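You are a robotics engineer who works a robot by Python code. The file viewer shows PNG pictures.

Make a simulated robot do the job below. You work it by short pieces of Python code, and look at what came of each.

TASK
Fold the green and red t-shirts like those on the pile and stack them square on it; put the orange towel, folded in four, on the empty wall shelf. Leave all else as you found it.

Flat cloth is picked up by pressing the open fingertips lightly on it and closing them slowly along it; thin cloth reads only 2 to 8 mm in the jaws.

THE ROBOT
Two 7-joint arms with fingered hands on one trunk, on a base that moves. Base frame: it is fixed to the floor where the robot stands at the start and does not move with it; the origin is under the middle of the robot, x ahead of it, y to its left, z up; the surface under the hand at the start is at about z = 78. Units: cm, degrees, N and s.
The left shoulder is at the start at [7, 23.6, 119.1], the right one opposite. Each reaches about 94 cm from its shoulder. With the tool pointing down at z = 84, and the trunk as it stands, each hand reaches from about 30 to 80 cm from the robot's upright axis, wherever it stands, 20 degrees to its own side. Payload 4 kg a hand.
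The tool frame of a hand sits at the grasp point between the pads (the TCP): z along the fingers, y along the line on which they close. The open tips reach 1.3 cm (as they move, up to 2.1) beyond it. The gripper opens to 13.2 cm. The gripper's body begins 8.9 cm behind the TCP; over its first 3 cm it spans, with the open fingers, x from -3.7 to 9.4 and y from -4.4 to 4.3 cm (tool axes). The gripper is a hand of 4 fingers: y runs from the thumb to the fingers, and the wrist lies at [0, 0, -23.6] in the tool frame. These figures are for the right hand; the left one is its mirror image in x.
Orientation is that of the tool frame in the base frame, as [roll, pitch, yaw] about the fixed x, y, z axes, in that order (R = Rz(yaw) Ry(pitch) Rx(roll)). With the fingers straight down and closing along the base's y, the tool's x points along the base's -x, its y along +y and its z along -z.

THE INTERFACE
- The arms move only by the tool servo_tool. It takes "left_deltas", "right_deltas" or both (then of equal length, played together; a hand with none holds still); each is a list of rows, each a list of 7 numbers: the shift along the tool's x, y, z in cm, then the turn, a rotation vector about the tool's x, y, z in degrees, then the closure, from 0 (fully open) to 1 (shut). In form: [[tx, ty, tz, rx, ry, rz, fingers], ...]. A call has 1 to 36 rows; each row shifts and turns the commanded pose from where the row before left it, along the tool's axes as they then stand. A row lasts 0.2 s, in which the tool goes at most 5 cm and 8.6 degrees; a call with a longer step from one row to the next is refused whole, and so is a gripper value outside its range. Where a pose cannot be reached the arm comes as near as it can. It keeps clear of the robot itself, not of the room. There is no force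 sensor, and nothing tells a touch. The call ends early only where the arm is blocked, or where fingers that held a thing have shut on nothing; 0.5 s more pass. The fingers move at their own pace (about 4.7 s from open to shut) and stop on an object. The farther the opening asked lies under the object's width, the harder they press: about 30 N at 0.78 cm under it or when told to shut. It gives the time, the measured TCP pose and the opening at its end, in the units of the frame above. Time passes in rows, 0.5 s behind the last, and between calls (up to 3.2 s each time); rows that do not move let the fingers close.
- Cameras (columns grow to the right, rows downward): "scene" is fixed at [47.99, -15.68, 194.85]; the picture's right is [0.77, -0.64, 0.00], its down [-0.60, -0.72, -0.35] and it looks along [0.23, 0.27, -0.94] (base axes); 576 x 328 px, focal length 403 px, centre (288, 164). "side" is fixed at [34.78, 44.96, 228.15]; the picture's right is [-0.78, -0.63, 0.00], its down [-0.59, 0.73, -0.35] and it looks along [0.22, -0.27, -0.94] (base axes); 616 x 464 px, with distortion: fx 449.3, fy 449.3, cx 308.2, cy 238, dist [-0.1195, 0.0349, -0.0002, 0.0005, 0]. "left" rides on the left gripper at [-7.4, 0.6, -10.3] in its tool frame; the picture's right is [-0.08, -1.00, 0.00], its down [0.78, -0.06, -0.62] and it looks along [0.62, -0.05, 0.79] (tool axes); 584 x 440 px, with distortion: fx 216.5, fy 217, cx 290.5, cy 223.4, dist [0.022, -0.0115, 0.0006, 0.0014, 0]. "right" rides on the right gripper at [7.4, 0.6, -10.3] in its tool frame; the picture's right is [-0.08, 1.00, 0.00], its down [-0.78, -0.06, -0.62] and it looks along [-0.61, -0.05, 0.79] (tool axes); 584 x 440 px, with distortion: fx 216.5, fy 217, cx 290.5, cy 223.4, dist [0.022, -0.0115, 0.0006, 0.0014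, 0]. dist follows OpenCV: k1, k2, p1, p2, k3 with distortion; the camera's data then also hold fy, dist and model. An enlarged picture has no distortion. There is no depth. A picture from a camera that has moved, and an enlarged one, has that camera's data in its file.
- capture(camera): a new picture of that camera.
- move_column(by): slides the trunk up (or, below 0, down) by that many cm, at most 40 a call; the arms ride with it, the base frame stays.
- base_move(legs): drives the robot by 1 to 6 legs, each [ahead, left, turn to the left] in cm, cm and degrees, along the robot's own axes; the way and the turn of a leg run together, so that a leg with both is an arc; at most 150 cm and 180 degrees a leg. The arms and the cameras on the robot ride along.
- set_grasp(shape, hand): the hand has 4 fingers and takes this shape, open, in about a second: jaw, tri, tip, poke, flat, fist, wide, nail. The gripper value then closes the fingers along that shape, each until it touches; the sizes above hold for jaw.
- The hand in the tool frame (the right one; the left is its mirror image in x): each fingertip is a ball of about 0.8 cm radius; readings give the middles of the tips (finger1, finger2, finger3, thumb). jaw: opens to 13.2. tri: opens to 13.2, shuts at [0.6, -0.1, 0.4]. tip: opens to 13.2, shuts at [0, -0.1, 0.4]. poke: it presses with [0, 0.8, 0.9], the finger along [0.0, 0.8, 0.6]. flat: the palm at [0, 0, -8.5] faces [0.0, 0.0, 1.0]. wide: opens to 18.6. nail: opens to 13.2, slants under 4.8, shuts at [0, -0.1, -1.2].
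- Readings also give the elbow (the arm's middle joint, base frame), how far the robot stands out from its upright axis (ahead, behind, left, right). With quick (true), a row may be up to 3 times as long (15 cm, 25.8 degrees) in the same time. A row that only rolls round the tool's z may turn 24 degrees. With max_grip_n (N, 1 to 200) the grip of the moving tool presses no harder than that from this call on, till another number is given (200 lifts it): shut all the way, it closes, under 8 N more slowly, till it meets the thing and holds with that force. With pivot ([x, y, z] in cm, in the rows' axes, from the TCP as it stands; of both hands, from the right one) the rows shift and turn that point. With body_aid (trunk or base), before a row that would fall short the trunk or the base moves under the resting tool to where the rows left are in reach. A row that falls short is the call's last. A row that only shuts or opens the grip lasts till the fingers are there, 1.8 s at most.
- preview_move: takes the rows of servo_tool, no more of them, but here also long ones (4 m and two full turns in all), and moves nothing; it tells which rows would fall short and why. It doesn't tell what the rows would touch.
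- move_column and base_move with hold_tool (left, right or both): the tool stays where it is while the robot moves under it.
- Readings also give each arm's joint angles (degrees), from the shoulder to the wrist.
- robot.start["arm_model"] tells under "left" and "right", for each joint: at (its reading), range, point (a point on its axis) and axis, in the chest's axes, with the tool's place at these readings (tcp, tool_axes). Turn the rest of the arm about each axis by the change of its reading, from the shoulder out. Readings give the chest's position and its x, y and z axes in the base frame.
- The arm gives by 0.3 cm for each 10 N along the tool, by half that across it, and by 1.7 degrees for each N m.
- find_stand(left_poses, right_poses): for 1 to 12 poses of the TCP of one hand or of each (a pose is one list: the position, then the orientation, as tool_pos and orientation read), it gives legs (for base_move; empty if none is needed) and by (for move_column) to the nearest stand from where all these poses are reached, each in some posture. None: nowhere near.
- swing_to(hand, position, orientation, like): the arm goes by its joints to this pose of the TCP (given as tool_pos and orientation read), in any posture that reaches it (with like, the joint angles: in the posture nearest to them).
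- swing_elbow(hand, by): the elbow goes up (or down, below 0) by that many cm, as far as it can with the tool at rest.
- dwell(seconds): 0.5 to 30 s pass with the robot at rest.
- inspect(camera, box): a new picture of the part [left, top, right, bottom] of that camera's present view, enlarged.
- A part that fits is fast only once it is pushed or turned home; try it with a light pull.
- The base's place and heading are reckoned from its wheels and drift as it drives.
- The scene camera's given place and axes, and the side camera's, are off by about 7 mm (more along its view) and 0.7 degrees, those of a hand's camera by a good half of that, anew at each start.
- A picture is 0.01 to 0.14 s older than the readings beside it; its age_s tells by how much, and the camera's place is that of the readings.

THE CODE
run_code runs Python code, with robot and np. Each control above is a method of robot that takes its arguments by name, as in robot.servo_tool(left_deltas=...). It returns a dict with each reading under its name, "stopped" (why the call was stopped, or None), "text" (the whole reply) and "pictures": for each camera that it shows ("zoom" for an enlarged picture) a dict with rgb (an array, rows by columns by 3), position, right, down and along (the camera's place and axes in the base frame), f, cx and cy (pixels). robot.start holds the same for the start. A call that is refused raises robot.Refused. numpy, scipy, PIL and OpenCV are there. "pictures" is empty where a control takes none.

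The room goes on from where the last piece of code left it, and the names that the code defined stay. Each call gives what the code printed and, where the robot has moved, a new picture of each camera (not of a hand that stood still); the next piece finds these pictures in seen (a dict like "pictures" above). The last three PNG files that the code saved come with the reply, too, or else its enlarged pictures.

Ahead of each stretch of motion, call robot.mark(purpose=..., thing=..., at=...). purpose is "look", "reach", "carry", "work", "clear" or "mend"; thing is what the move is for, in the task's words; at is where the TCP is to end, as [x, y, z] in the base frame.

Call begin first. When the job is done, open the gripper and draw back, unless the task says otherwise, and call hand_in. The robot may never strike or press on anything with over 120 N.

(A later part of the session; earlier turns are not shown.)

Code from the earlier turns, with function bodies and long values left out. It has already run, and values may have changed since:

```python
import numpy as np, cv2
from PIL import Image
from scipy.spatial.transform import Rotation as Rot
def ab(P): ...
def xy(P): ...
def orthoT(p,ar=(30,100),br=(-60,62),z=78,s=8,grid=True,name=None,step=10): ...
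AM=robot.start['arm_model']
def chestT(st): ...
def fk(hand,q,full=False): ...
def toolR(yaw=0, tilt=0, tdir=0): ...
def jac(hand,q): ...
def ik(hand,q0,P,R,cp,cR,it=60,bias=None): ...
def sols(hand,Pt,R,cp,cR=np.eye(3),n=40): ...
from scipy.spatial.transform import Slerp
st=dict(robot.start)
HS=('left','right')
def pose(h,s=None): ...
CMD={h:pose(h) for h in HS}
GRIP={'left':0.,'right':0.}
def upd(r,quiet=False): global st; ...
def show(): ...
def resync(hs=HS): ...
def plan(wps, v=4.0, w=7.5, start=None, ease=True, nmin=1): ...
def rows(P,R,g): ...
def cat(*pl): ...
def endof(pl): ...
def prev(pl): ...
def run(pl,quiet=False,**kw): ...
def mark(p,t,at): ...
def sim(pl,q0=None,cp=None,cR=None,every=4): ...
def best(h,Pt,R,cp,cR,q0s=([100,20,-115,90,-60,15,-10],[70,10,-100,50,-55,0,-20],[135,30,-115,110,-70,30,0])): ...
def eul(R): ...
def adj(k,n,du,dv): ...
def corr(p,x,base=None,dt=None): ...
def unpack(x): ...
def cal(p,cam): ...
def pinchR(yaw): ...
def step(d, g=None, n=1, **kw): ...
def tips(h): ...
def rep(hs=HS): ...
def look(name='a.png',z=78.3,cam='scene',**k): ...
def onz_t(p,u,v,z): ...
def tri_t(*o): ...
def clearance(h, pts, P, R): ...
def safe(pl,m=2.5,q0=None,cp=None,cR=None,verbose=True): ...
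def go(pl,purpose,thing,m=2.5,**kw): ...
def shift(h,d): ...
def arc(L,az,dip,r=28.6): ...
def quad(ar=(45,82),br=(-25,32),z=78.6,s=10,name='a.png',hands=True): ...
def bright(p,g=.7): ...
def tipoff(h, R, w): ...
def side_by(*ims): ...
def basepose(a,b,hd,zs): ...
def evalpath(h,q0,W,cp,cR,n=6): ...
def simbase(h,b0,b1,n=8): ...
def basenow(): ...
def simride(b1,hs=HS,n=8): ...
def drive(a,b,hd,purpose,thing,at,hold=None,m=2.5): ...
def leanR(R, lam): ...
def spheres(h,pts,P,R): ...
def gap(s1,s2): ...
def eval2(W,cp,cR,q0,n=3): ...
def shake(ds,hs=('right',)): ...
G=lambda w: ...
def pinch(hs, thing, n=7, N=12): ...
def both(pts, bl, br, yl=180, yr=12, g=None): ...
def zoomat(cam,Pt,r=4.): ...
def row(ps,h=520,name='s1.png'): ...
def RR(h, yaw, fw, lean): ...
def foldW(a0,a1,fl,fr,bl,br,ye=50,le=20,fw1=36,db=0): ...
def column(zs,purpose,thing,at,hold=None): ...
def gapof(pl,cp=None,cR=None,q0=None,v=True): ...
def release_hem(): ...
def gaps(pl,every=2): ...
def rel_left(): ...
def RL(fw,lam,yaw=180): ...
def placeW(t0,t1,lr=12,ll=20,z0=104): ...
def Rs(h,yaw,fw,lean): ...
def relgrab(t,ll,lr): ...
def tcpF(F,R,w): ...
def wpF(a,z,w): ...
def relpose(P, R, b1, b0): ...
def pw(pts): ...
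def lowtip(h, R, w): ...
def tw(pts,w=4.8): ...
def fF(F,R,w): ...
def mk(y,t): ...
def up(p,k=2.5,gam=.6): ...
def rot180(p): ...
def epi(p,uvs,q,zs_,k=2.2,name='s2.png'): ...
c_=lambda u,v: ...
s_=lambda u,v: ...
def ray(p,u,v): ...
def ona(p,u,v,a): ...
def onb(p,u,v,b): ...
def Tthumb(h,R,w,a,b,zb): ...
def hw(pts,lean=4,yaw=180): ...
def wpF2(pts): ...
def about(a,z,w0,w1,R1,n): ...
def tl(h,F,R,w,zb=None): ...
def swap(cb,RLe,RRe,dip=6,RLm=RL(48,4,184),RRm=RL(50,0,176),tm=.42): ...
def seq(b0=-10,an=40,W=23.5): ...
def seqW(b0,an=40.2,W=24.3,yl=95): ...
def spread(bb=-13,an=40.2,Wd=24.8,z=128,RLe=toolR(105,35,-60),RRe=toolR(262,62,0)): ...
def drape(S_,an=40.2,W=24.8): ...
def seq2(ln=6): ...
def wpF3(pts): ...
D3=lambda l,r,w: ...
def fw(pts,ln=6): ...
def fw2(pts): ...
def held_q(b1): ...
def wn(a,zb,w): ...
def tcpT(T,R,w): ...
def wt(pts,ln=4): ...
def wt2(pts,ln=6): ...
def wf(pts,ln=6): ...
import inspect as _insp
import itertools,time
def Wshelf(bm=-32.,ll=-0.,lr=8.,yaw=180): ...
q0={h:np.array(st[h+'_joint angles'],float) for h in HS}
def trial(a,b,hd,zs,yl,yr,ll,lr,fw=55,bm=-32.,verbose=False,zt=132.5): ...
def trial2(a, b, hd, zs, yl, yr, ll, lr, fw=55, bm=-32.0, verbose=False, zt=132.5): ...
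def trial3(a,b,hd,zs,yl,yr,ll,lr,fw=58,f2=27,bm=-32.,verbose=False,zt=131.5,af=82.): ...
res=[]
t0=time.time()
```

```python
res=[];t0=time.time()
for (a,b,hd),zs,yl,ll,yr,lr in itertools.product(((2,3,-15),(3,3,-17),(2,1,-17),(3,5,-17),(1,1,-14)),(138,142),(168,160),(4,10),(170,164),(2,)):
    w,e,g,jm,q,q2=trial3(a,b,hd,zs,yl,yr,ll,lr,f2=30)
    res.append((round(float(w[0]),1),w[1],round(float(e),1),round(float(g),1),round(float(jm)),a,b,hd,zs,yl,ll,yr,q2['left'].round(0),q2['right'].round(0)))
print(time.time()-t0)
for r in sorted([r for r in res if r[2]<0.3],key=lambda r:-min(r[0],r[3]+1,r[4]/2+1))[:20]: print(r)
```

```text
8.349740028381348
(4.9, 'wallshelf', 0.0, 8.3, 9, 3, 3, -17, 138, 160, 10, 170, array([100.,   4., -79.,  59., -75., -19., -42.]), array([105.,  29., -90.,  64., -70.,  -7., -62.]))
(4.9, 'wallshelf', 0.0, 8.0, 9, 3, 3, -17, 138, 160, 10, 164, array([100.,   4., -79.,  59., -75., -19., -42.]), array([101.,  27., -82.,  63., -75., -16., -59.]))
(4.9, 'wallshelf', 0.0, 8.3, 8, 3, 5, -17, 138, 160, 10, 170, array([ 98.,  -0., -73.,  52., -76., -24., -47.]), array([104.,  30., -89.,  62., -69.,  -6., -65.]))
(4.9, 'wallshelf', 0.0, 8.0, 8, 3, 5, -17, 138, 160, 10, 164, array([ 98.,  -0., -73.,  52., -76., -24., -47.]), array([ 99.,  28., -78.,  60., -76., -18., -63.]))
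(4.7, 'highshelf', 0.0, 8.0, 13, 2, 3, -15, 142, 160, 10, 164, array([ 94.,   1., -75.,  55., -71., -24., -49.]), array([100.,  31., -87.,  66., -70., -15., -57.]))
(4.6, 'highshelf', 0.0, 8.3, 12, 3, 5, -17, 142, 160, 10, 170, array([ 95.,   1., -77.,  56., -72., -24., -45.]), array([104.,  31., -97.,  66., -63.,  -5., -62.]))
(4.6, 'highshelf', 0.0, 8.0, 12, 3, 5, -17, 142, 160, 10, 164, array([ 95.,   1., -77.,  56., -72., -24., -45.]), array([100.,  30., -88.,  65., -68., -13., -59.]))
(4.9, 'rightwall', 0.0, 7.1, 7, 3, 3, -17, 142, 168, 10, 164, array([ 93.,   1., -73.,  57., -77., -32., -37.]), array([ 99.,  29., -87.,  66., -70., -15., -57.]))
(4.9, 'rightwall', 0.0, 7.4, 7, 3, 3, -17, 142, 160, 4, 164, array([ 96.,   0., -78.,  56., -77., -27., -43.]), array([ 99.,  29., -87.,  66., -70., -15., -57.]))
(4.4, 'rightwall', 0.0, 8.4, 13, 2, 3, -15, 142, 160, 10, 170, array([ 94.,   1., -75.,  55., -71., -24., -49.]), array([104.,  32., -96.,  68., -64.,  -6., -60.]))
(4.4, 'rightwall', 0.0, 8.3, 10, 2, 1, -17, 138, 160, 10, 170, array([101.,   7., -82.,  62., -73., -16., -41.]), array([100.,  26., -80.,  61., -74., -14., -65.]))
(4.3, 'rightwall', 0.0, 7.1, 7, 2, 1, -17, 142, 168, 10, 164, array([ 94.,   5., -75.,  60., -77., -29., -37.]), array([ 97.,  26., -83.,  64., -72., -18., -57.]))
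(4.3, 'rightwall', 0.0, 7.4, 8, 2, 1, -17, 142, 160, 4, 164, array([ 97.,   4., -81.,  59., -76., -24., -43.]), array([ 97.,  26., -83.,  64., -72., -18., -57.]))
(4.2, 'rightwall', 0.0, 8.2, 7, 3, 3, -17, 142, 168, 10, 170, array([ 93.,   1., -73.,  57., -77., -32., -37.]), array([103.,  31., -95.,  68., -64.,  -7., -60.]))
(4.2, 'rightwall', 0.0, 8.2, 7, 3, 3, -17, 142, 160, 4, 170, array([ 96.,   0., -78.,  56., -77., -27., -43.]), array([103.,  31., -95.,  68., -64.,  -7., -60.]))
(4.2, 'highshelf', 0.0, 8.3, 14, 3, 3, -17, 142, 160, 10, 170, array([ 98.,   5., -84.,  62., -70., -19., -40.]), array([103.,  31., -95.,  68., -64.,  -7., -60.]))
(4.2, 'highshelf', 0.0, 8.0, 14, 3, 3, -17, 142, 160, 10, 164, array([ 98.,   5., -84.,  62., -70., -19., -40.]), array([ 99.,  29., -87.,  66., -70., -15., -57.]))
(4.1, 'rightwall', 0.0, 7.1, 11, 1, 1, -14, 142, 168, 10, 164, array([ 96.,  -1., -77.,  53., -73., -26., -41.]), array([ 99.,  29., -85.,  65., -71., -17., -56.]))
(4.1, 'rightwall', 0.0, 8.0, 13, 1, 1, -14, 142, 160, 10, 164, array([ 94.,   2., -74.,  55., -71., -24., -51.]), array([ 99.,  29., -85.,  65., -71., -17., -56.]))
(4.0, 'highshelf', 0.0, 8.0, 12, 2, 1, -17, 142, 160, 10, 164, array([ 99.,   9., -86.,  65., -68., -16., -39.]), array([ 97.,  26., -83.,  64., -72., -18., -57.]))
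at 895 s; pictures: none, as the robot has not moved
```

```python
trial3(2.5,3,-16,140,163,168,9,2,f2=30,verbose=True)
column(140,'carry','orange towel',CMD['right'][0]+[0,0,14])
show()
ps={c:robot.capture(camera=c)['pictures'][c] for c in ['left','right']}
row([ps['left'],ps['right']],700,'b.png')
```

```text
(np.float64(7.216062141217442), 'highshelf') (np.float64(5.484341299259785), 'rightwall') (np.float64(4.819161375107664), 'rightwall') 0.009026069725998918 0.01907121875364044 8.266306050017782 8.387519927198449 {'left': array([ 97.,   8., -85.,  61., -51., -34., -51.]), 'right': array([101.,  29., -95.,  65., -44., -20., -64.])} {'left': array([ 97.,   0., -75.,  55., -75., -25., -43.]), 'right': array([103.,  30., -90.,  66., -69.,  -9., -60.])} [array([ 69.8,  -1. , 131.5]), array([ 74. , -15.6, 131.5])]
left P [39.85  7.96 93.72] cmd [39.85  7.96 93.72] z [ 0.78 -0.09 -0.61] y [-0.62 -0.04 -0.78] w 1.13 q [  80.   21. -130.  111.  -18.  -72.  -32.] el [ 25.  37. 132.]
right P [39.74 -7.19 93.71] cmd [39.74 -7.19 93.71] z [ 0.78  0.09 -0.61] y [-0.62  0.04 -0.78] w 0.99 q [  81.   28. -139.  114.    9.  -70.  -54.] el [ 24. -35. 133.]
t 897.2 chest [-13.82, 0.01, 139.92] base [-14.52, 0.41, 11.9] out [56.0, 29.0, 41.0, 46.0]
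at 898 s; pictures: scene, right, left, side, b.png
```

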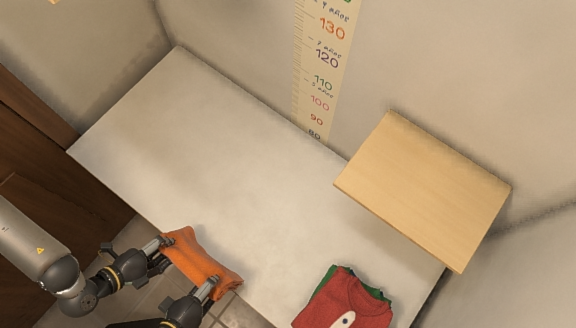

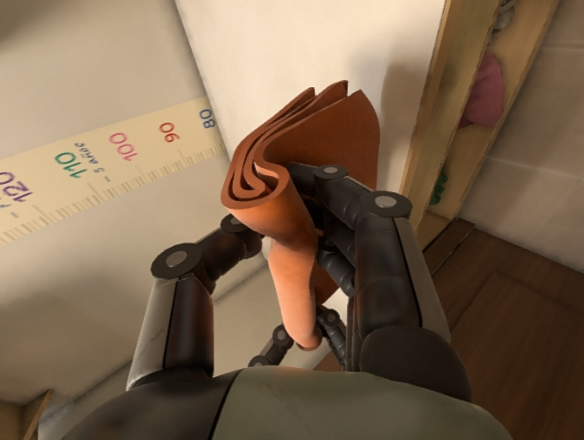

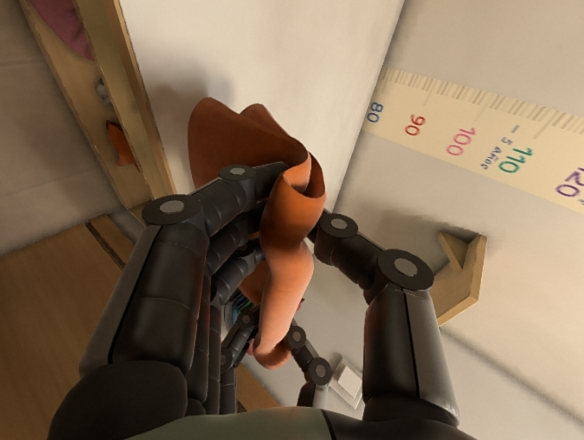

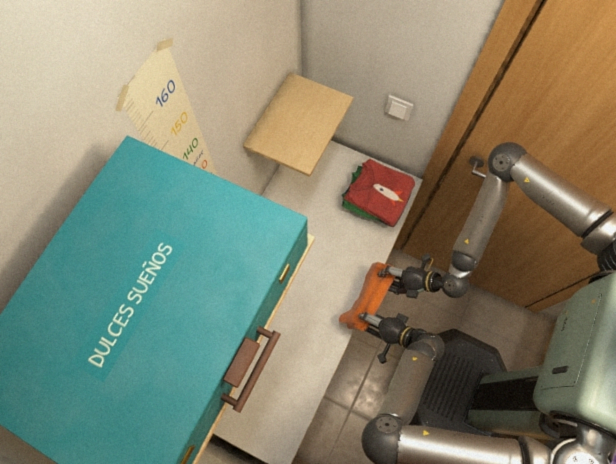

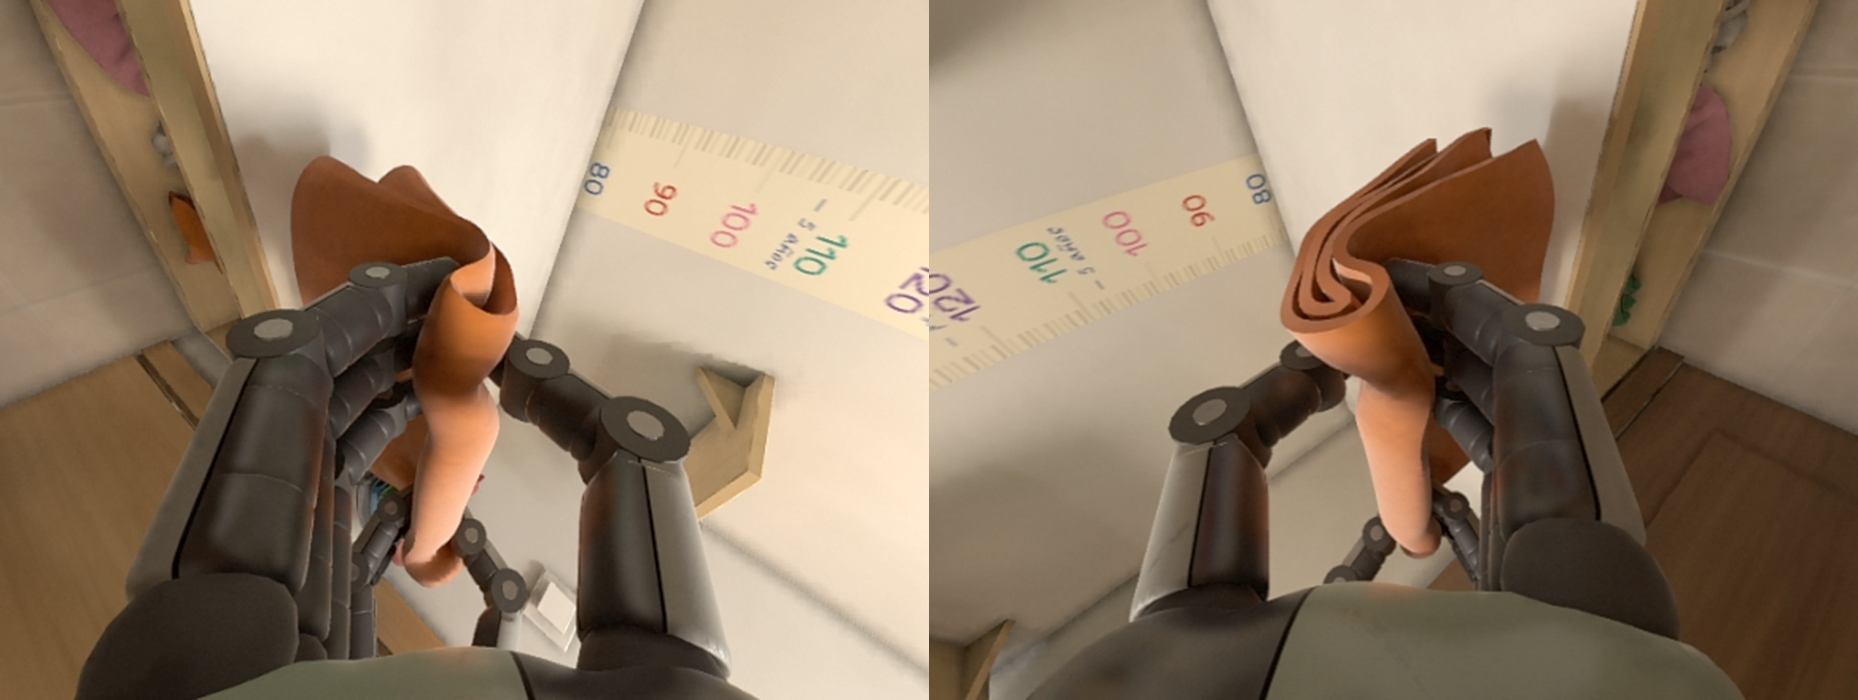

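```python
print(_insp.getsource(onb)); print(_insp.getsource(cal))
k=440/700
pr=cal(ps['right'],'right');pl_=cal(ps['left'],'left')
for uv in [(1435,140),(1488,128),(1537,140),(1310,335),(1283,315),(1385,268)]:
    print('R',uv,onb(pr,((uv[0]-929)*k,uv[1]*k),-11.3).round(1))
for uv in [(320,156),(408,166),(480,340)]:
    print('L',uv,onb(pl_,(uv[0]*k,uv[1]*k),11.3).round(1))
```

```text
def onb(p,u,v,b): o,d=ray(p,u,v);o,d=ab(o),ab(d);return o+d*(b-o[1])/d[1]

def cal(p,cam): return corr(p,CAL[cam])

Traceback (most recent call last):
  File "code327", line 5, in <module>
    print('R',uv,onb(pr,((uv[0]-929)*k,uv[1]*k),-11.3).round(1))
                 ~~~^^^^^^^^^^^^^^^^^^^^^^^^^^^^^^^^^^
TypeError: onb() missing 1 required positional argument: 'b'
at 898 s; pictures: none, as the robot has not moved
```

```python
for uv in [(1435,140),(1488,128),(1537,140),(1310,335),(1283,315),(1385,268)]:
    print('R',uv,onb(pr,(uv[0]-929)*k,uv[1]*k,-11.3).round(1))
for uv in [(320,156),(408,166),(480,340)]:
    print('L',uv,onb(pl_,uv[0]*k,uv[1]*k,11.3).round(1))
print(ab(np.array(pr['position'])),ab(np.array(pl_['position'])))
```

```text
R (1435, 140) [ 46.4 -11.3  84.2]
R (1488, 128) [ 45.4 -11.3  81.2]
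R (1537, 140) [ 41.6 -11.3  82.4]
R (1310, 335) [ 37.  -11.3  97. ]
R (1283, 315) [ 38.1 -11.3  97.1]
R (1385, 268) [ 38.  -11.3  94.2]
L (320, 156) [41.9 11.3 83.7]
L (408, 166) [44.4 11.3 86.5]
L (480, 340) [37.2 11.3 96. ]
[ 31.29 -15.68  98.8 ] [32.15 16.21 98.84]
at 898 s; pictures: none, as the robot has not moved
```

```python
B1=np.array([2.5,3,-16,140.]);b0=basenow();bm=-32.
OR={'left':(163,9),'right':(168,2)};DB={'left':7.6,'right':-7.6}
RS=lambda h,fw:Rs(h,OR[h][0],fw,OR[h][1])
wps={}
for h in HS:
    Pr,Rr=relpose([82,bm+DB[h],131.5],RS(h,58),B1,b0);P0,R0=CMD[h][:2]
    Pm=P0+(Pr-P0)*.6;Pm[2]=P0[2]+(Pr[2]-P0[2])*.86
    wps[h]=[(Pm,Slerp([0,1],Rot.from_matrix([R0,Rr]))(.7).as_matrix(),None),(Pr,Rr,None)]
pl=plan(wps,v=3.6)
for i in range(len(pl['left'][0])): print(i,pl['left'][0][i].round(1),pl['right'][0][i].round(1),round(np.linalg.norm(pl['left'][0][i]-pl['right'][0][i]),2))
qq=sim(pl);print(safe(pl),prev(pl),GRIP)
```

```text
0 [39.8  8.  93.7] [39.7 -7.2 93.7] 15.15
1 [40.3  7.8 95.8] [40.2 -7.3 95.8] 15.15
2 [41.3  7.5 99.9] [41.4 -7.6 99.9] 15.13
3 [ 42.5   7.2 103.7] [ 42.8  -7.9 103.7] 15.11
4 [ 43.9   6.7 107.3] [ 44.4  -8.3 107.3] 15.09
5 [ 45.5   6.3 110.6] [ 46.2  -8.8 110.6] 15.07
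6 [ 47.2   5.8 113.8] [ 48.1  -9.2 113.8] 15.05
7 [ 49.    5.2 116.6] [ 50.2  -9.8 116.6] 15.04
8 [ 50.9   4.6 119.3] [ 52.4 -10.3 119.3] 15.03
9 [ 52.9   4.  121.7] [ 54.7 -10.9 121.7] 15.02
10 [ 55.    3.4 123.8] [ 57.1 -11.5 123.8] 15.02
11 [ 57.2   2.8 125.7] [ 59.6 -12.1 125.7] 15.03
12 [ 59.5   2.1 127.3] [ 62.2 -12.7 127.3] 15.04
13 [ 62.2   1.3 128.8] [ 65.3 -13.5 128.8] 15.07
14 [ 65.1   0.4 130.1] [ 68.6 -14.3 130.1] 15.11
15 [ 68.3  -0.6 131.1] [ 72.2 -15.2 131.1] 15.17
16 [ 69.8  -1.  131.5] [ 74.  -15.6 131.5] 15.2
left 4 [ 44.   7. 107.] q [ 64.  31. -83. 117. -60. -73. -33.] el [ 21.  41. 127.] wr [ 27.  14. 127.] err 0.0
left 8 [ 51.   5. 119.] q [ 72.  22. -67. 108. -84. -63. -25.] el [ 25.  37. 131.] wr [ 33.  11. 140.] err 0.0
left 12 [ 59.   2. 127.] q [ 80.  17. -64.  90. -71. -56. -43.] el [ 27.  34. 136.] wr [ 39.  11. 146.] err 0.0
left 16 [ 70.  -1. 132.] q [ 88.   7. -68.  61. -51. -45. -65.] el [ 28.  28. 140.] wr [ 47.   8. 148.] err 0.0
right 4 [ 44.  -8. 107.] q [ 70.  44. -92. 123. -42. -67. -46.] el [ 18. -43. 130.] wr [ 26. -16. 127.] err 0.0
right 8 [ 52. -10. 119.] q [ 77.  42. -74. 115. -67. -53. -39.] el [ 20. -42. 134.] wr [ 32. -17. 139.] err 0.0
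right 12 [ 62. -13. 127.] q [ 85.  39. -71.  96. -61. -42. -55.] el [ 22. -40. 138.] wr [ 40. -20. 146.] err 0.0
right 16 [ 74. -16. 132.] q [ 90.  29. -73.  64. -49. -30. -77.] el [ 25. -35. 141.] wr [ 49. -22. 148.] err 0.0
left least room 7.0 highshelf row 16 ikerr 0.0 elbow b 28..42 end q [ 88.   7. -68.  61. -51. -45. -65.] el [ 28.  28. 140.]
right least room 6.4 rightwall row 4 ikerr 0.0 elbow b -43..-35 end q [ 90.  29. -73.  64. -49. -30. -77.] el [ 25. -35. 141.]
16 rows: every row is in reach
True True {'left': 1.0, 'right': 1.0}
at 900 s; pictures: scene, side
```

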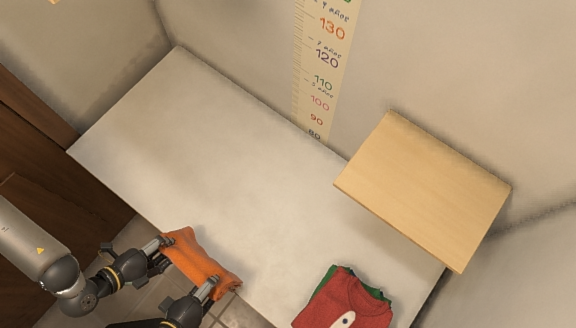

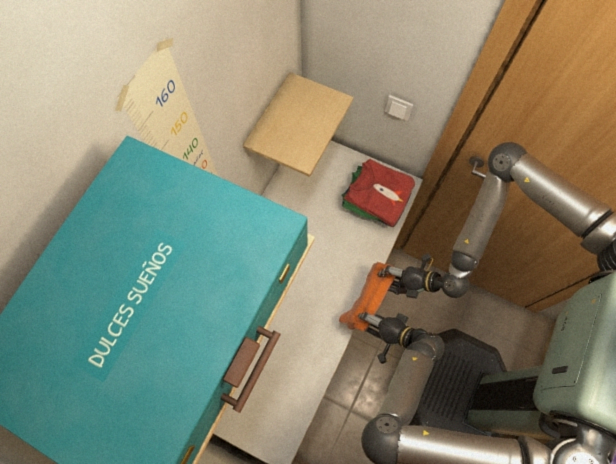

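```python
wps={}
for h in HS:
    Pr,Rr=relpose([82,bm+DB[h],131.5],RS(h,58),B1,b0);P0,R0=CMD[h][:2]
    Pm=P0+(Pr-P0)*.6;Pm[2]=P0[2]+(Pr[2]-P0[2])*.92
    wps[h]=[(Pm,Slerp([0,1],Rot.from_matrix([R0,Rr]))(.7).as_matrix(),None),(Pr,Rr,None)]
pl=plan(wps,v=3.4)
r=go(pl,'carry','orange towel',max_grip_n=14)
```

```text
left least room 8.8 highshelf row 18 ikerr 0.0 elbow b 20..42 end q [ 75.   3. -47.  64. -44. -59. -90.] el [ 27.  26. 133.]
right least room 6.5 rightwall row 4 ikerr 0.0 elbow b -43..-34 end q [ 85.  27. -63.  64. -50. -35. -84.] el [ 25. -34. 139.]
18 rows: every row is in reach
left P [ 69.72  -1.19 131.36] cmd [ 69.85  -1.03 131.5 ] z [ 0.84 -0.14 -0.53] y [-0.54 -0.06 -0.84] w 1.1 q [ 72.   2. -41.  66. -41. -64. -97.] el [ 27.  25. 132.]
right P [ 73.77 -15.62 131.69] cmd [ 74.04 -15.64 131.5 ] z [ 0.84  0.09 -0.53] y [-0.53 -0.02 -0.85] w 0.9 q [ 91.  30. -73.  66. -50. -30. -76.] el [ 25. -35. 141.]
t 904.3 chest [-13.6, -0.02, 139.86] base [-14.52, 0.41, 11.9] out [90.0, 29.0, 31.0, 46.0]
at 904 s; pictures: scene, right, left, side
```

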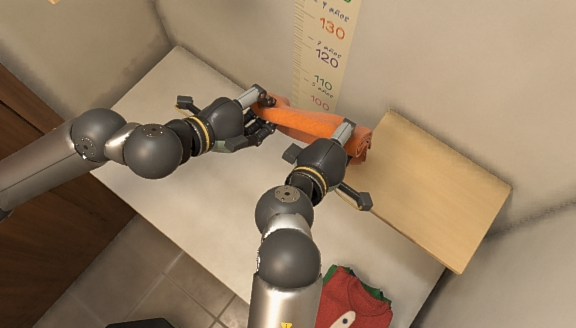

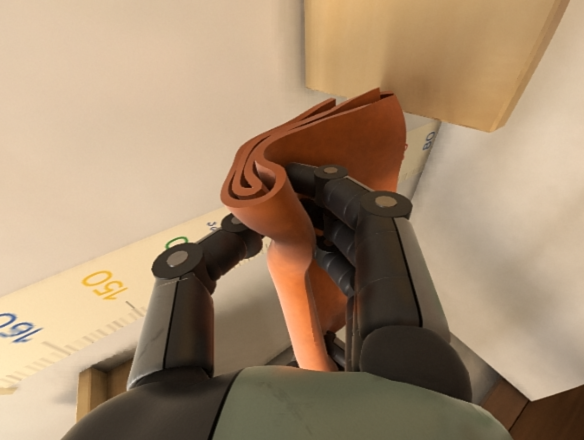

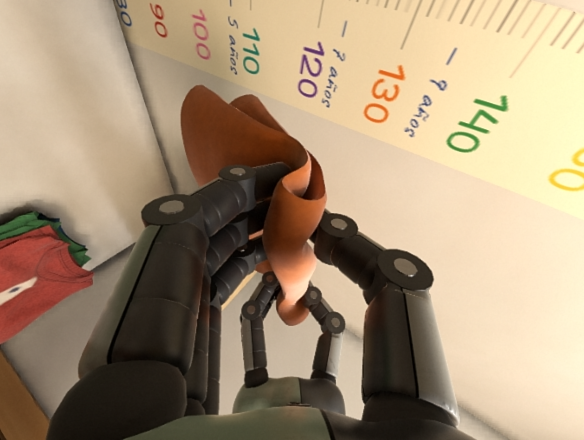

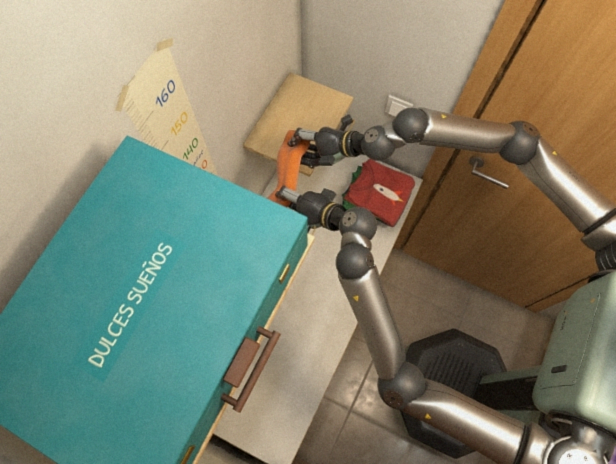

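```python
qn={h:np.array(st[h+'_joint angles'],float) for h in HS}
W2={h:[((82,bm+DB[h],131.5),RS(h,58)),((84,bm+DB[h],127),RS(h,50)),((78.5,bm+DB[h],119.7),RS(h,30)),((76,bm+DB[h],118.7),RS(h,30)),((73,bm+DB[h],127),RS(h,36))] for h in HS}
for B in [(2.5,3,-16),(3,3,-17),(2,3.5,-16),(2,4,-17)]:
    cp,cR=basepose(*B,140);print(B,eval2(W2,cp,cR,qn,n=4));simride(np.array([*B,140.]))
pr=cal(robot.capture(camera='right')['pictures']['right'],'right')
# shelf corners as seen from the right hand camera
for uv in [(491,132),(305,90)]: print(onz_t(pr,*uv,115.9).round(1))
```

```text
(2.5, 3, -16) ((np.float64(4.934152713286499), 'wallshelf'), np.float64(0.006310444059282812), np.float64(8.365629190655815), {'left': array([ 72.31, -13.33, -15.87,  53.23, -77.8 , -82.28, -79.53]), 'right': array([ 92.74,  28.77, -68.52,  62.15, -77.34, -23.07, -68.17])})
left riding: room 8.9 highshelf tcp [ 81.3 -23.8 132.2]
right riding: room 4.7 rightwall tcp [ 81.1 -38.9 132.5]
(3, 3, -17) ((np.float64(4.934152713286499), 'wallshelf'), np.float64(0.005946795059853474), np.float64(8.365629190655815), {'left': array([ 70.63, -14.18, -11.77,  55.34, -80.96, -86.56, -78.51]), 'right': array([ 92.72,  27.9 , -68.53,  62.4 , -77.38, -23.02, -68.  ])})
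left riding: room 8.9 highshelf tcp [ 81.3 -25.2 132.2]
right riding: room 4.3 rightwall tcp [ 80.9 -40.2 132.5]
(2, 3.5, -16) ((np.float64(4.934152713286499), 'wallshelf'), np.float64(3.770960753743059), np.float64(8.365629190655815), {'left': array([ 73.84, -12.48, -18.87,  51.18, -75.11, -79.11, -80.36]), 'right': array([104.48,   0.57, -93.26,   2.  , -77.88,   7.38, -91.43])})
left riding: room 8.9 highshelf tcp [ 80.8 -23.3 132.2]
right riding: room 5.2 rightwall tcp [ 80.6 -38.4 132.5]
(2, 4, -17) ((np.float64(4.934152713286499), 'wallshelf'), np.float64(0.018250724764112065), np.float64(8.365629190655815), {'left': array([ 73.5 , -12.11, -18.04,  51.61, -75.13, -80.07, -80.4 ]), 'right': array([ 89.78,  25.39, -60.46,  56.45, -78.53, -28.29, -74.72])})
left riding: room 8.9 highshelf tcp [ 80.3 -24.2 132.2]
right riding: room 5.3 rightwall tcp [ 79.9 -39.2 132.5]
[ 70.8 -17.5 115.9]
[ 93.4 -16.9 115.9]
at 906 s; pictures: none, as the robot has not moved
```

```python
drive(2.5,3,-16,'carry','orange towel',[81.5,-39.3,131.6]);show()
ps={c:robot.capture(camera=c)['pictures'][c] for c in ['left','right']}
row([ps['left'],ps['right']],700,'b.png')
```

```text
left riding: room 8.9 highshelf tcp [ 81.3 -23.8 132.1]
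right riding: room 4.7 rightwall tcp [ 81.1 -38.9 132.4]
base [  2.9    2.35 -15.9  139.85]
left P [ 82.39 -24.32 131.3 ] cmd [ 82.39 -24.32 131.3 ] z [ 0.77 -0.37 -0.53] y [-0.54  0.09 -0.84] w 1.1 q [ 72.   2. -41.  66. -41. -64. -97.] el [ 48.  13. 132.]
right P [ 82.38 -39.3  131.58] cmd [ 82.38 -39.3  131.58] z [ 0.84 -0.14 -0.53] y [-0.52  0.13 -0.85] w 0.87 q [ 91.  30. -73.  66. -50. -30. -76.] el [ 30. -45. 141.]
t 908.4 chest [3.06, 2.8, 139.85] base [2.35, 2.9, -4.0] out [90.0, 29.0, 31.0, 46.0]
at 909 s; pictures: scene, right, left, side, b.png
```

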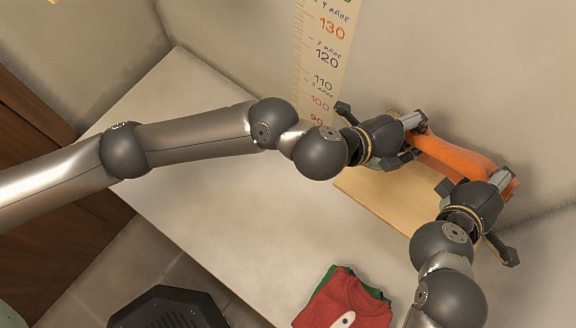

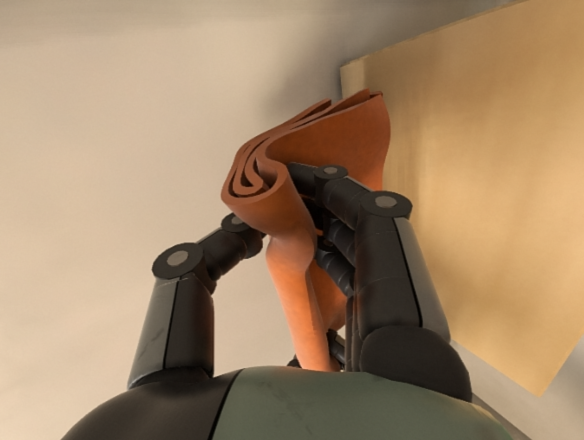

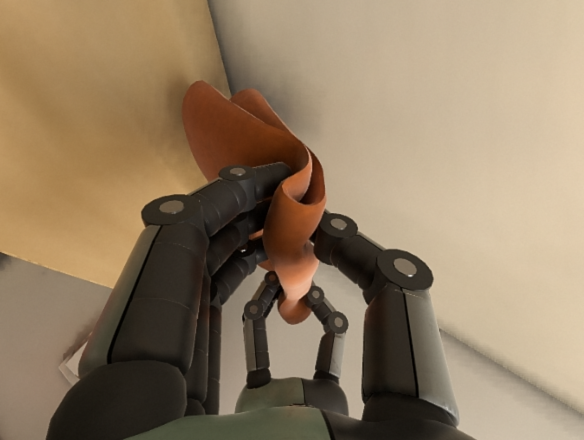

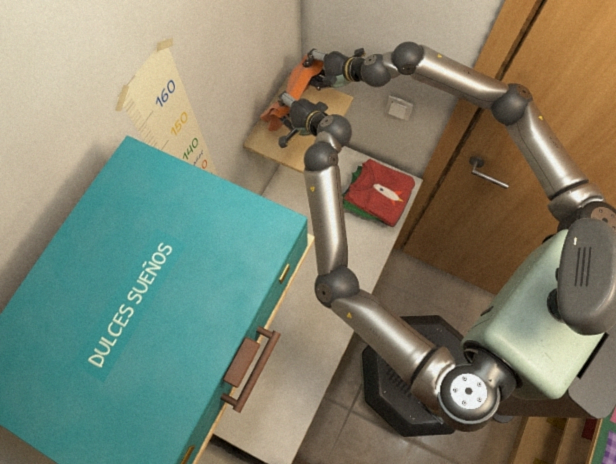

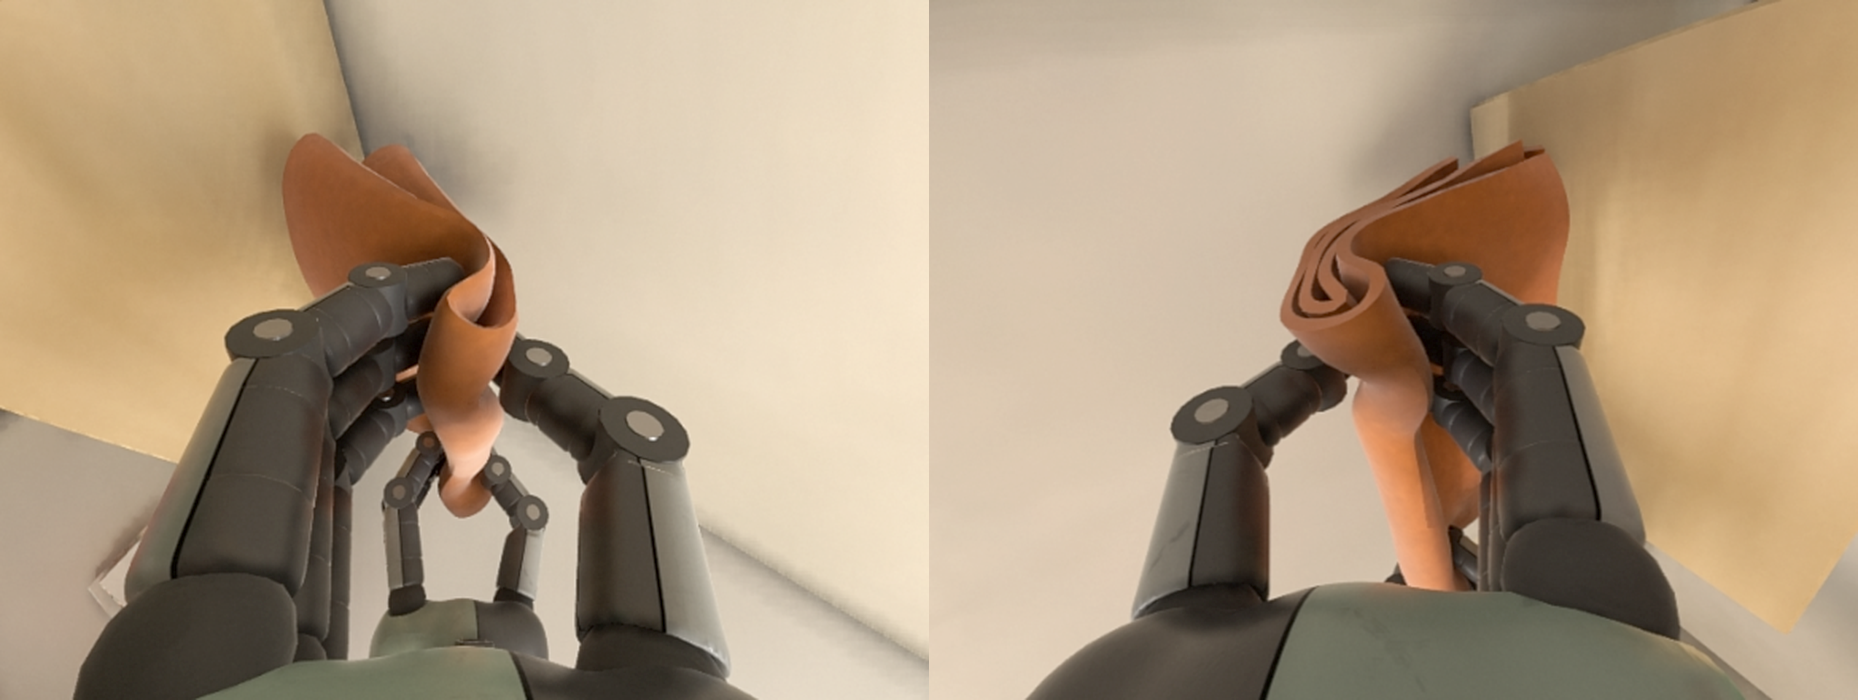

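```python
pr=cal(ps['right'],'right');pl_=cal(ps['left'],'left')
for uv in [(1471,108),(1788,634),(1780,0),(1650,545)]: print('R shelf',uv,onz_t(pr,(uv[0]-929)*k,uv[1]*k,115.9).round(1))
for uv in [(323,0),(362,150),(0,408),(170,462)]: print('L shelf',uv,onz_t(pl_,uv[0]*k,uv[1]*k,115.9).round(1))
for uv in [(1453,160),(1522,142),(1543,150)]: print('R tip',uv,[onb(pr,(uv[0]-929)*k,uv[1]*k,b).round(1) for b in (-43.5,-44.5)])
for uv in [(312,134),(402,146)]: print('L tip',uv,[onb(pl_,uv[0]*k,uv[1]*k,b).round(1) for b in (-21,-22)])
zs_=zoomat('side',[84,-32,124],20);zc=zoomat('scene',[84,-32,124],20);row([zc,zs_],800,'a.png')
```

```text
R shelf (1471, 108) [ 93.4 -46.8 115.9]
R shelf (1788, 634) [ 70.3 -16.4 115.9]
R shelf (1780, 0) [ 78.  -47.  115.9]
R shelf (1650, 545) [ 77.8 -15.9 115.9]
L shelf (323, 0) [ 93.  -19.8 115.9]
L shelf (362, 150) [ 93.  -27.2 115.9]
L shelf (0, 408) [ 70.4 -27.1 115.9]
L shelf (170, 462) [ 70.5 -36.8 115.9]
R tip (1453, 160) [array([103.1, -43.5, 109.7]), array([ 82.2, -44.5, 127.4])]
R tip (1522, 142) [array([102.4, -43.5, 100.4]), array([ 81.9, -44.5, 124.2])]
R tip (1543, 150) [array([ 87.8, -43.5, 115.6]), array([ 77. , -44.5, 129.4])]
L tip (312, 134) [array([ 85.4, -21. , 122.4]), array([ 86.6, -22. , 120.7])]
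L tip (402, 146) [array([ 86.6, -21. , 125.9]), array([ 88. , -22. , 124.6])]
at 911 s; pictures: none, as the robot has not moved
```

```python
bm=-31.3;DB={'left':7.55,'right':-7.55}
path=[(85.8,129.8,58),(84.8,126.2,55),(81.8,122.4,43),(79.7,119.7,29)]
wps={h:[((a_,bm+DB[h],z_),RS(h,f_),None) for a_,z_,f_ in path] for h in HS}
pl=plan(wps,v=1.6,w=3.0)
qq=sim(pl);print(safe(pl),prev(pl))
for h in HS: print(h,lowtip(h,RS(h,29),1.0).round(2),lowtip(h,RS(h,29),6.0).round(2))
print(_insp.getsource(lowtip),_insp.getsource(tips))
```

```text
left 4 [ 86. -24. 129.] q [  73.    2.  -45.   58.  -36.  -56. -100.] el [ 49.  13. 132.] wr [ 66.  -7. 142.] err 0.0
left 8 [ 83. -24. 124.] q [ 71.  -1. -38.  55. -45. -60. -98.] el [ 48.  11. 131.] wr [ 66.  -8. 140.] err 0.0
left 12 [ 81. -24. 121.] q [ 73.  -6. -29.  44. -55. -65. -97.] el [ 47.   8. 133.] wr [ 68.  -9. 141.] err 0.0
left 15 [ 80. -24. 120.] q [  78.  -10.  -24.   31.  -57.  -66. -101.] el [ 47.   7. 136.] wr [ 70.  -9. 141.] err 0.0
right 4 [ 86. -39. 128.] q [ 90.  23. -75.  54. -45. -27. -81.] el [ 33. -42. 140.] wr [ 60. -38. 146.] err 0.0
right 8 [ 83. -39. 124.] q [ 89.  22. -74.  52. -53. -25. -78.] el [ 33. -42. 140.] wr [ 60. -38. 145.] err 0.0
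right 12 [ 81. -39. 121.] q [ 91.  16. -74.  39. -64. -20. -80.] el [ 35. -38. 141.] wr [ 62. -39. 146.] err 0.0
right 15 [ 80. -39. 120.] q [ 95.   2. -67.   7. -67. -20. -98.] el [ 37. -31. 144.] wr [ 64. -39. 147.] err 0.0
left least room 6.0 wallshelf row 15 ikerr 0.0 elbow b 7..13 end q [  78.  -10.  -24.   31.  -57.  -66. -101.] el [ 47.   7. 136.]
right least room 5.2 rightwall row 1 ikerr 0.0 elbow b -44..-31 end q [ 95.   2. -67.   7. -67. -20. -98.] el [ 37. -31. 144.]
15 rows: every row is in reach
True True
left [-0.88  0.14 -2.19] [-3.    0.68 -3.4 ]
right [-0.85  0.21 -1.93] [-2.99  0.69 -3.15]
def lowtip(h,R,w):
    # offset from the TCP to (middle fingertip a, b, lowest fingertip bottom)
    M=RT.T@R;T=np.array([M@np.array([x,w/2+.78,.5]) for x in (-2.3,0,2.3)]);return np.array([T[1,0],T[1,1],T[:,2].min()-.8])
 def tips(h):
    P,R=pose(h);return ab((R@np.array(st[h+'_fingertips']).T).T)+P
at 911 s; pictures: scene, side
```

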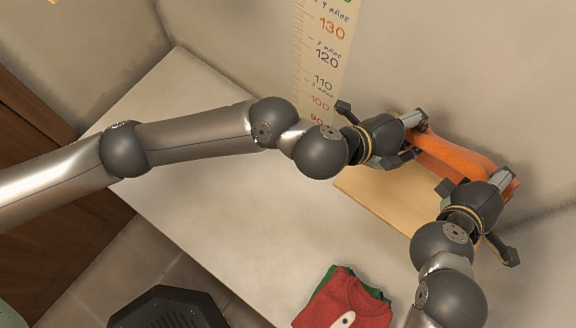

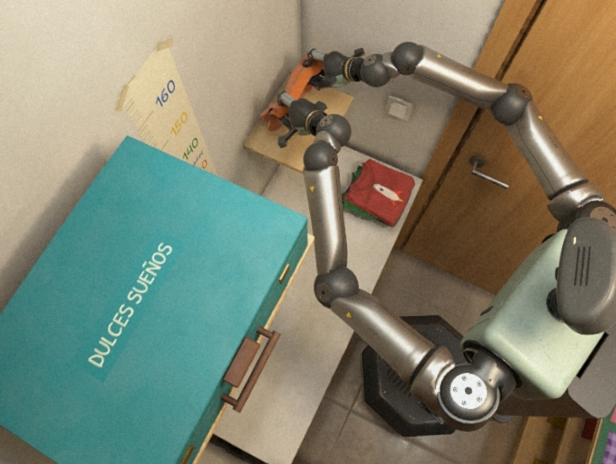

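```python
path=[(85.8,129.8,58),(84.8,126.2,55),(81.8,122.4,45),(79.6,119.8,35)]
wps={h:[((a_,bm+DB[h],z_),RS(h,f_),None) for a_,z_,f_ in path] for h in HS}
pl=plan(wps,v=1.5,w=2.8)
r=go(pl,'carry','orange towel',max_grip_n=14)
ps={c:robot.capture(camera=c)['pictures'][c] for c in ['left','right']}
row([ps['left'],ps['right']],700,'b.png')
zs_=zoomat('side',[82,-32,118],20);zc=zoomat('scene',[82,-32,118],20);row([zc,zs_],800,'a.png')
```

```text
left least room 5.7 wallshelf row 14 ikerr 0.0 elbow b 8..13 end q [ 72.  -7. -28.  45. -57. -66. -96.] el [ 47.   8. 132.]
right least room 5.2 rightwall row 1 ikerr 0.0 elbow b -44..-39 end q [ 90.  18. -74.  42. -66. -20. -78.] el [ 34. -39. 141.]
14 rows: every row is in reach
left P [ 79.61 -23.76 119.83] cmd [ 79.6  -23.75 119.8 ] z [ 0.51 -0.31 -0.81] y [-0.79  0.2  -0.57] w 1.1 q [ 72.  -7. -28.  46. -57. -67. -96.] el [ 47.   9. 132.]
right P [ 79.57 -38.71 119.94] cmd [ 79.6  -38.85 119.8 ] z [ 0.57 -0.09 -0.81] y [-0.8   0.17 -0.58] w 0.78 q [ 90.  19. -74.  44. -66. -20. -78.] el [ 33. -39. 141.]
t 914.1 chest [2.95, 2.84, 139.84] base [2.34, 2.91, -4.0] out [88.0, 29.0, 30.0, 40.0]
at 914 s; pictures: scene, right, left, side, b.png
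```

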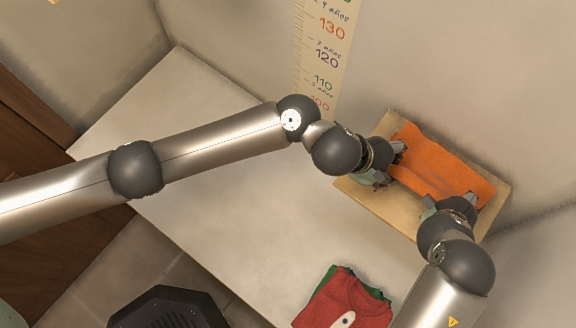

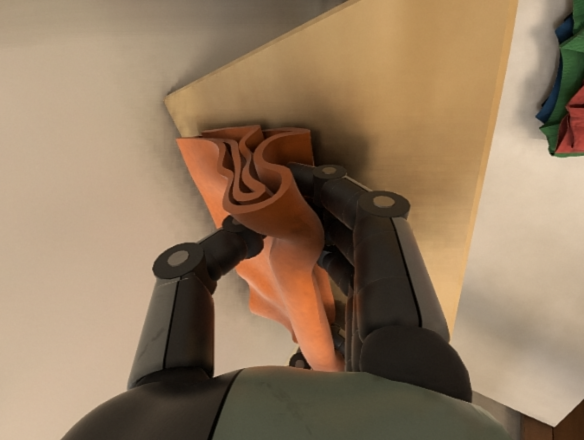

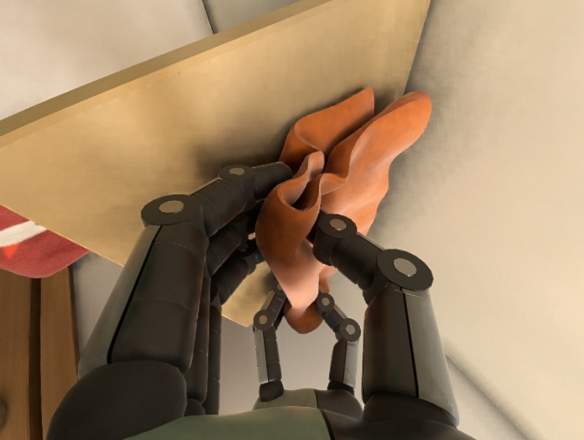

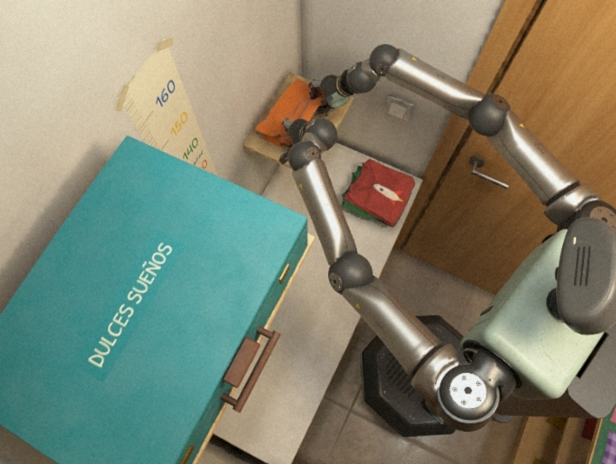

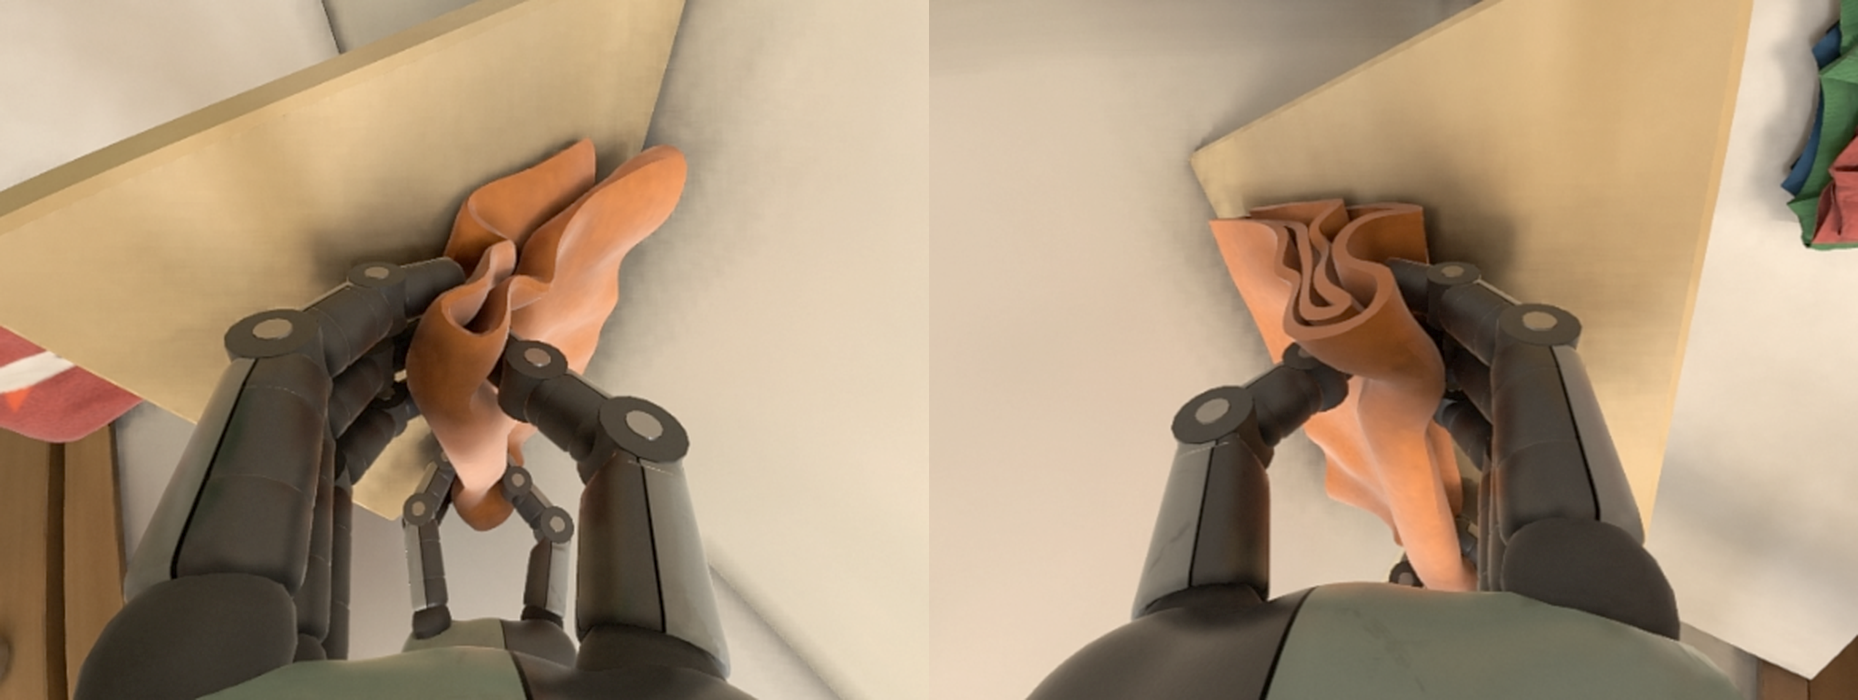

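```python
zr=cal(robot.inspect(camera='right',box=[160,100,360,300])['pictures']['zoom'],'right');zl=cal(robot.inspect(camera='left',box=[240,70,450,280])['pictures']['zoom'],'left')
row([zl,zr],900,'b.png')
zs_=zoomat('side',[82,-32,118],20);zc=zoomat('scene',[82,-32,118],20);row([zc,zs_],700,'a.png')
pr=cal(ps['right'],'right');pl_=cal(ps['left'],'left')
for uv in [(1210,221),(1251,210),(1340,200),(1422,207),(1428,255),(1462,505)]: print('R',uv,[onz_t(pr,(uv[0]-929)*k,uv[1]*k,z_).round(1) for z_ in (116.2,117.5)])
for uv in [(590,140),(680,150),(472,192),(447,250)]: print('L',uv,[onz_t(pl_,uv[0]*k,uv[1]*k,z_).round(1) for z_ in (116.2,117.5)])
```

```text
R (1210, 221) [array([ 95. , -43.4, 116.2]), array([ 92.3, -43.6, 117.5])]
R (1251, 210) [array([ 90. , -43.6, 116.2]), array([ 87.9, -43.7, 117.5])]
R (1340, 200) [array([ 83.1, -43.3, 116.2]), array([ 81.8, -43.5, 117.5])]
R (1422, 207) [array([ 79.1, -42.6, 116.2]), array([ 78.2, -42.9, 117.5])]
R (1428, 255) [array([ 79.2, -40.7, 116.2]), array([ 78.3, -41.2, 117.5])]
R (1462, 505) [array([ 80.4, -22.8, 116.2]), array([ 79.4, -25.3, 117.5])]
L (590, 140) [array([ 89.1, -21.5, 116.2]), array([ 87.6, -20.5, 117.5])]
L (680, 150) [array([ 96.5, -24.8, 116.2]), array([ 94.1, -23.4, 117.5])]
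L (472, 192) [array([ 83.1, -21.1, 116.2]), array([ 82.3, -20.2, 117.5])]
L (447, 250) [array([ 81.6, -22.9, 116.2]), array([ 81. , -21.8, 117.5])]
at 914 s; pictures: none, as the robot has not moved
```

```python
import os;print(os.getcwd(),[(f,os.path.getsize(f),Image.open(f).size) for f in ('a.png','b.png')])
row([zl,zr],640,'b.png');row([zc,zs_],520,'a.png')
print([(f,os.path.getsize(f),Image.open(f).size) for f in ('a.png','b.png')])
```

```text
/workdir/runs/start0 [('a.png', 1457291, (2162, 700)), ('b.png', 1506920, (2372, 900))]
[('a.png', 946685, (1606, 520)), ('b.png', 981738, (1686, 640))]
at 914 s; pictures: b.png, a.png
```

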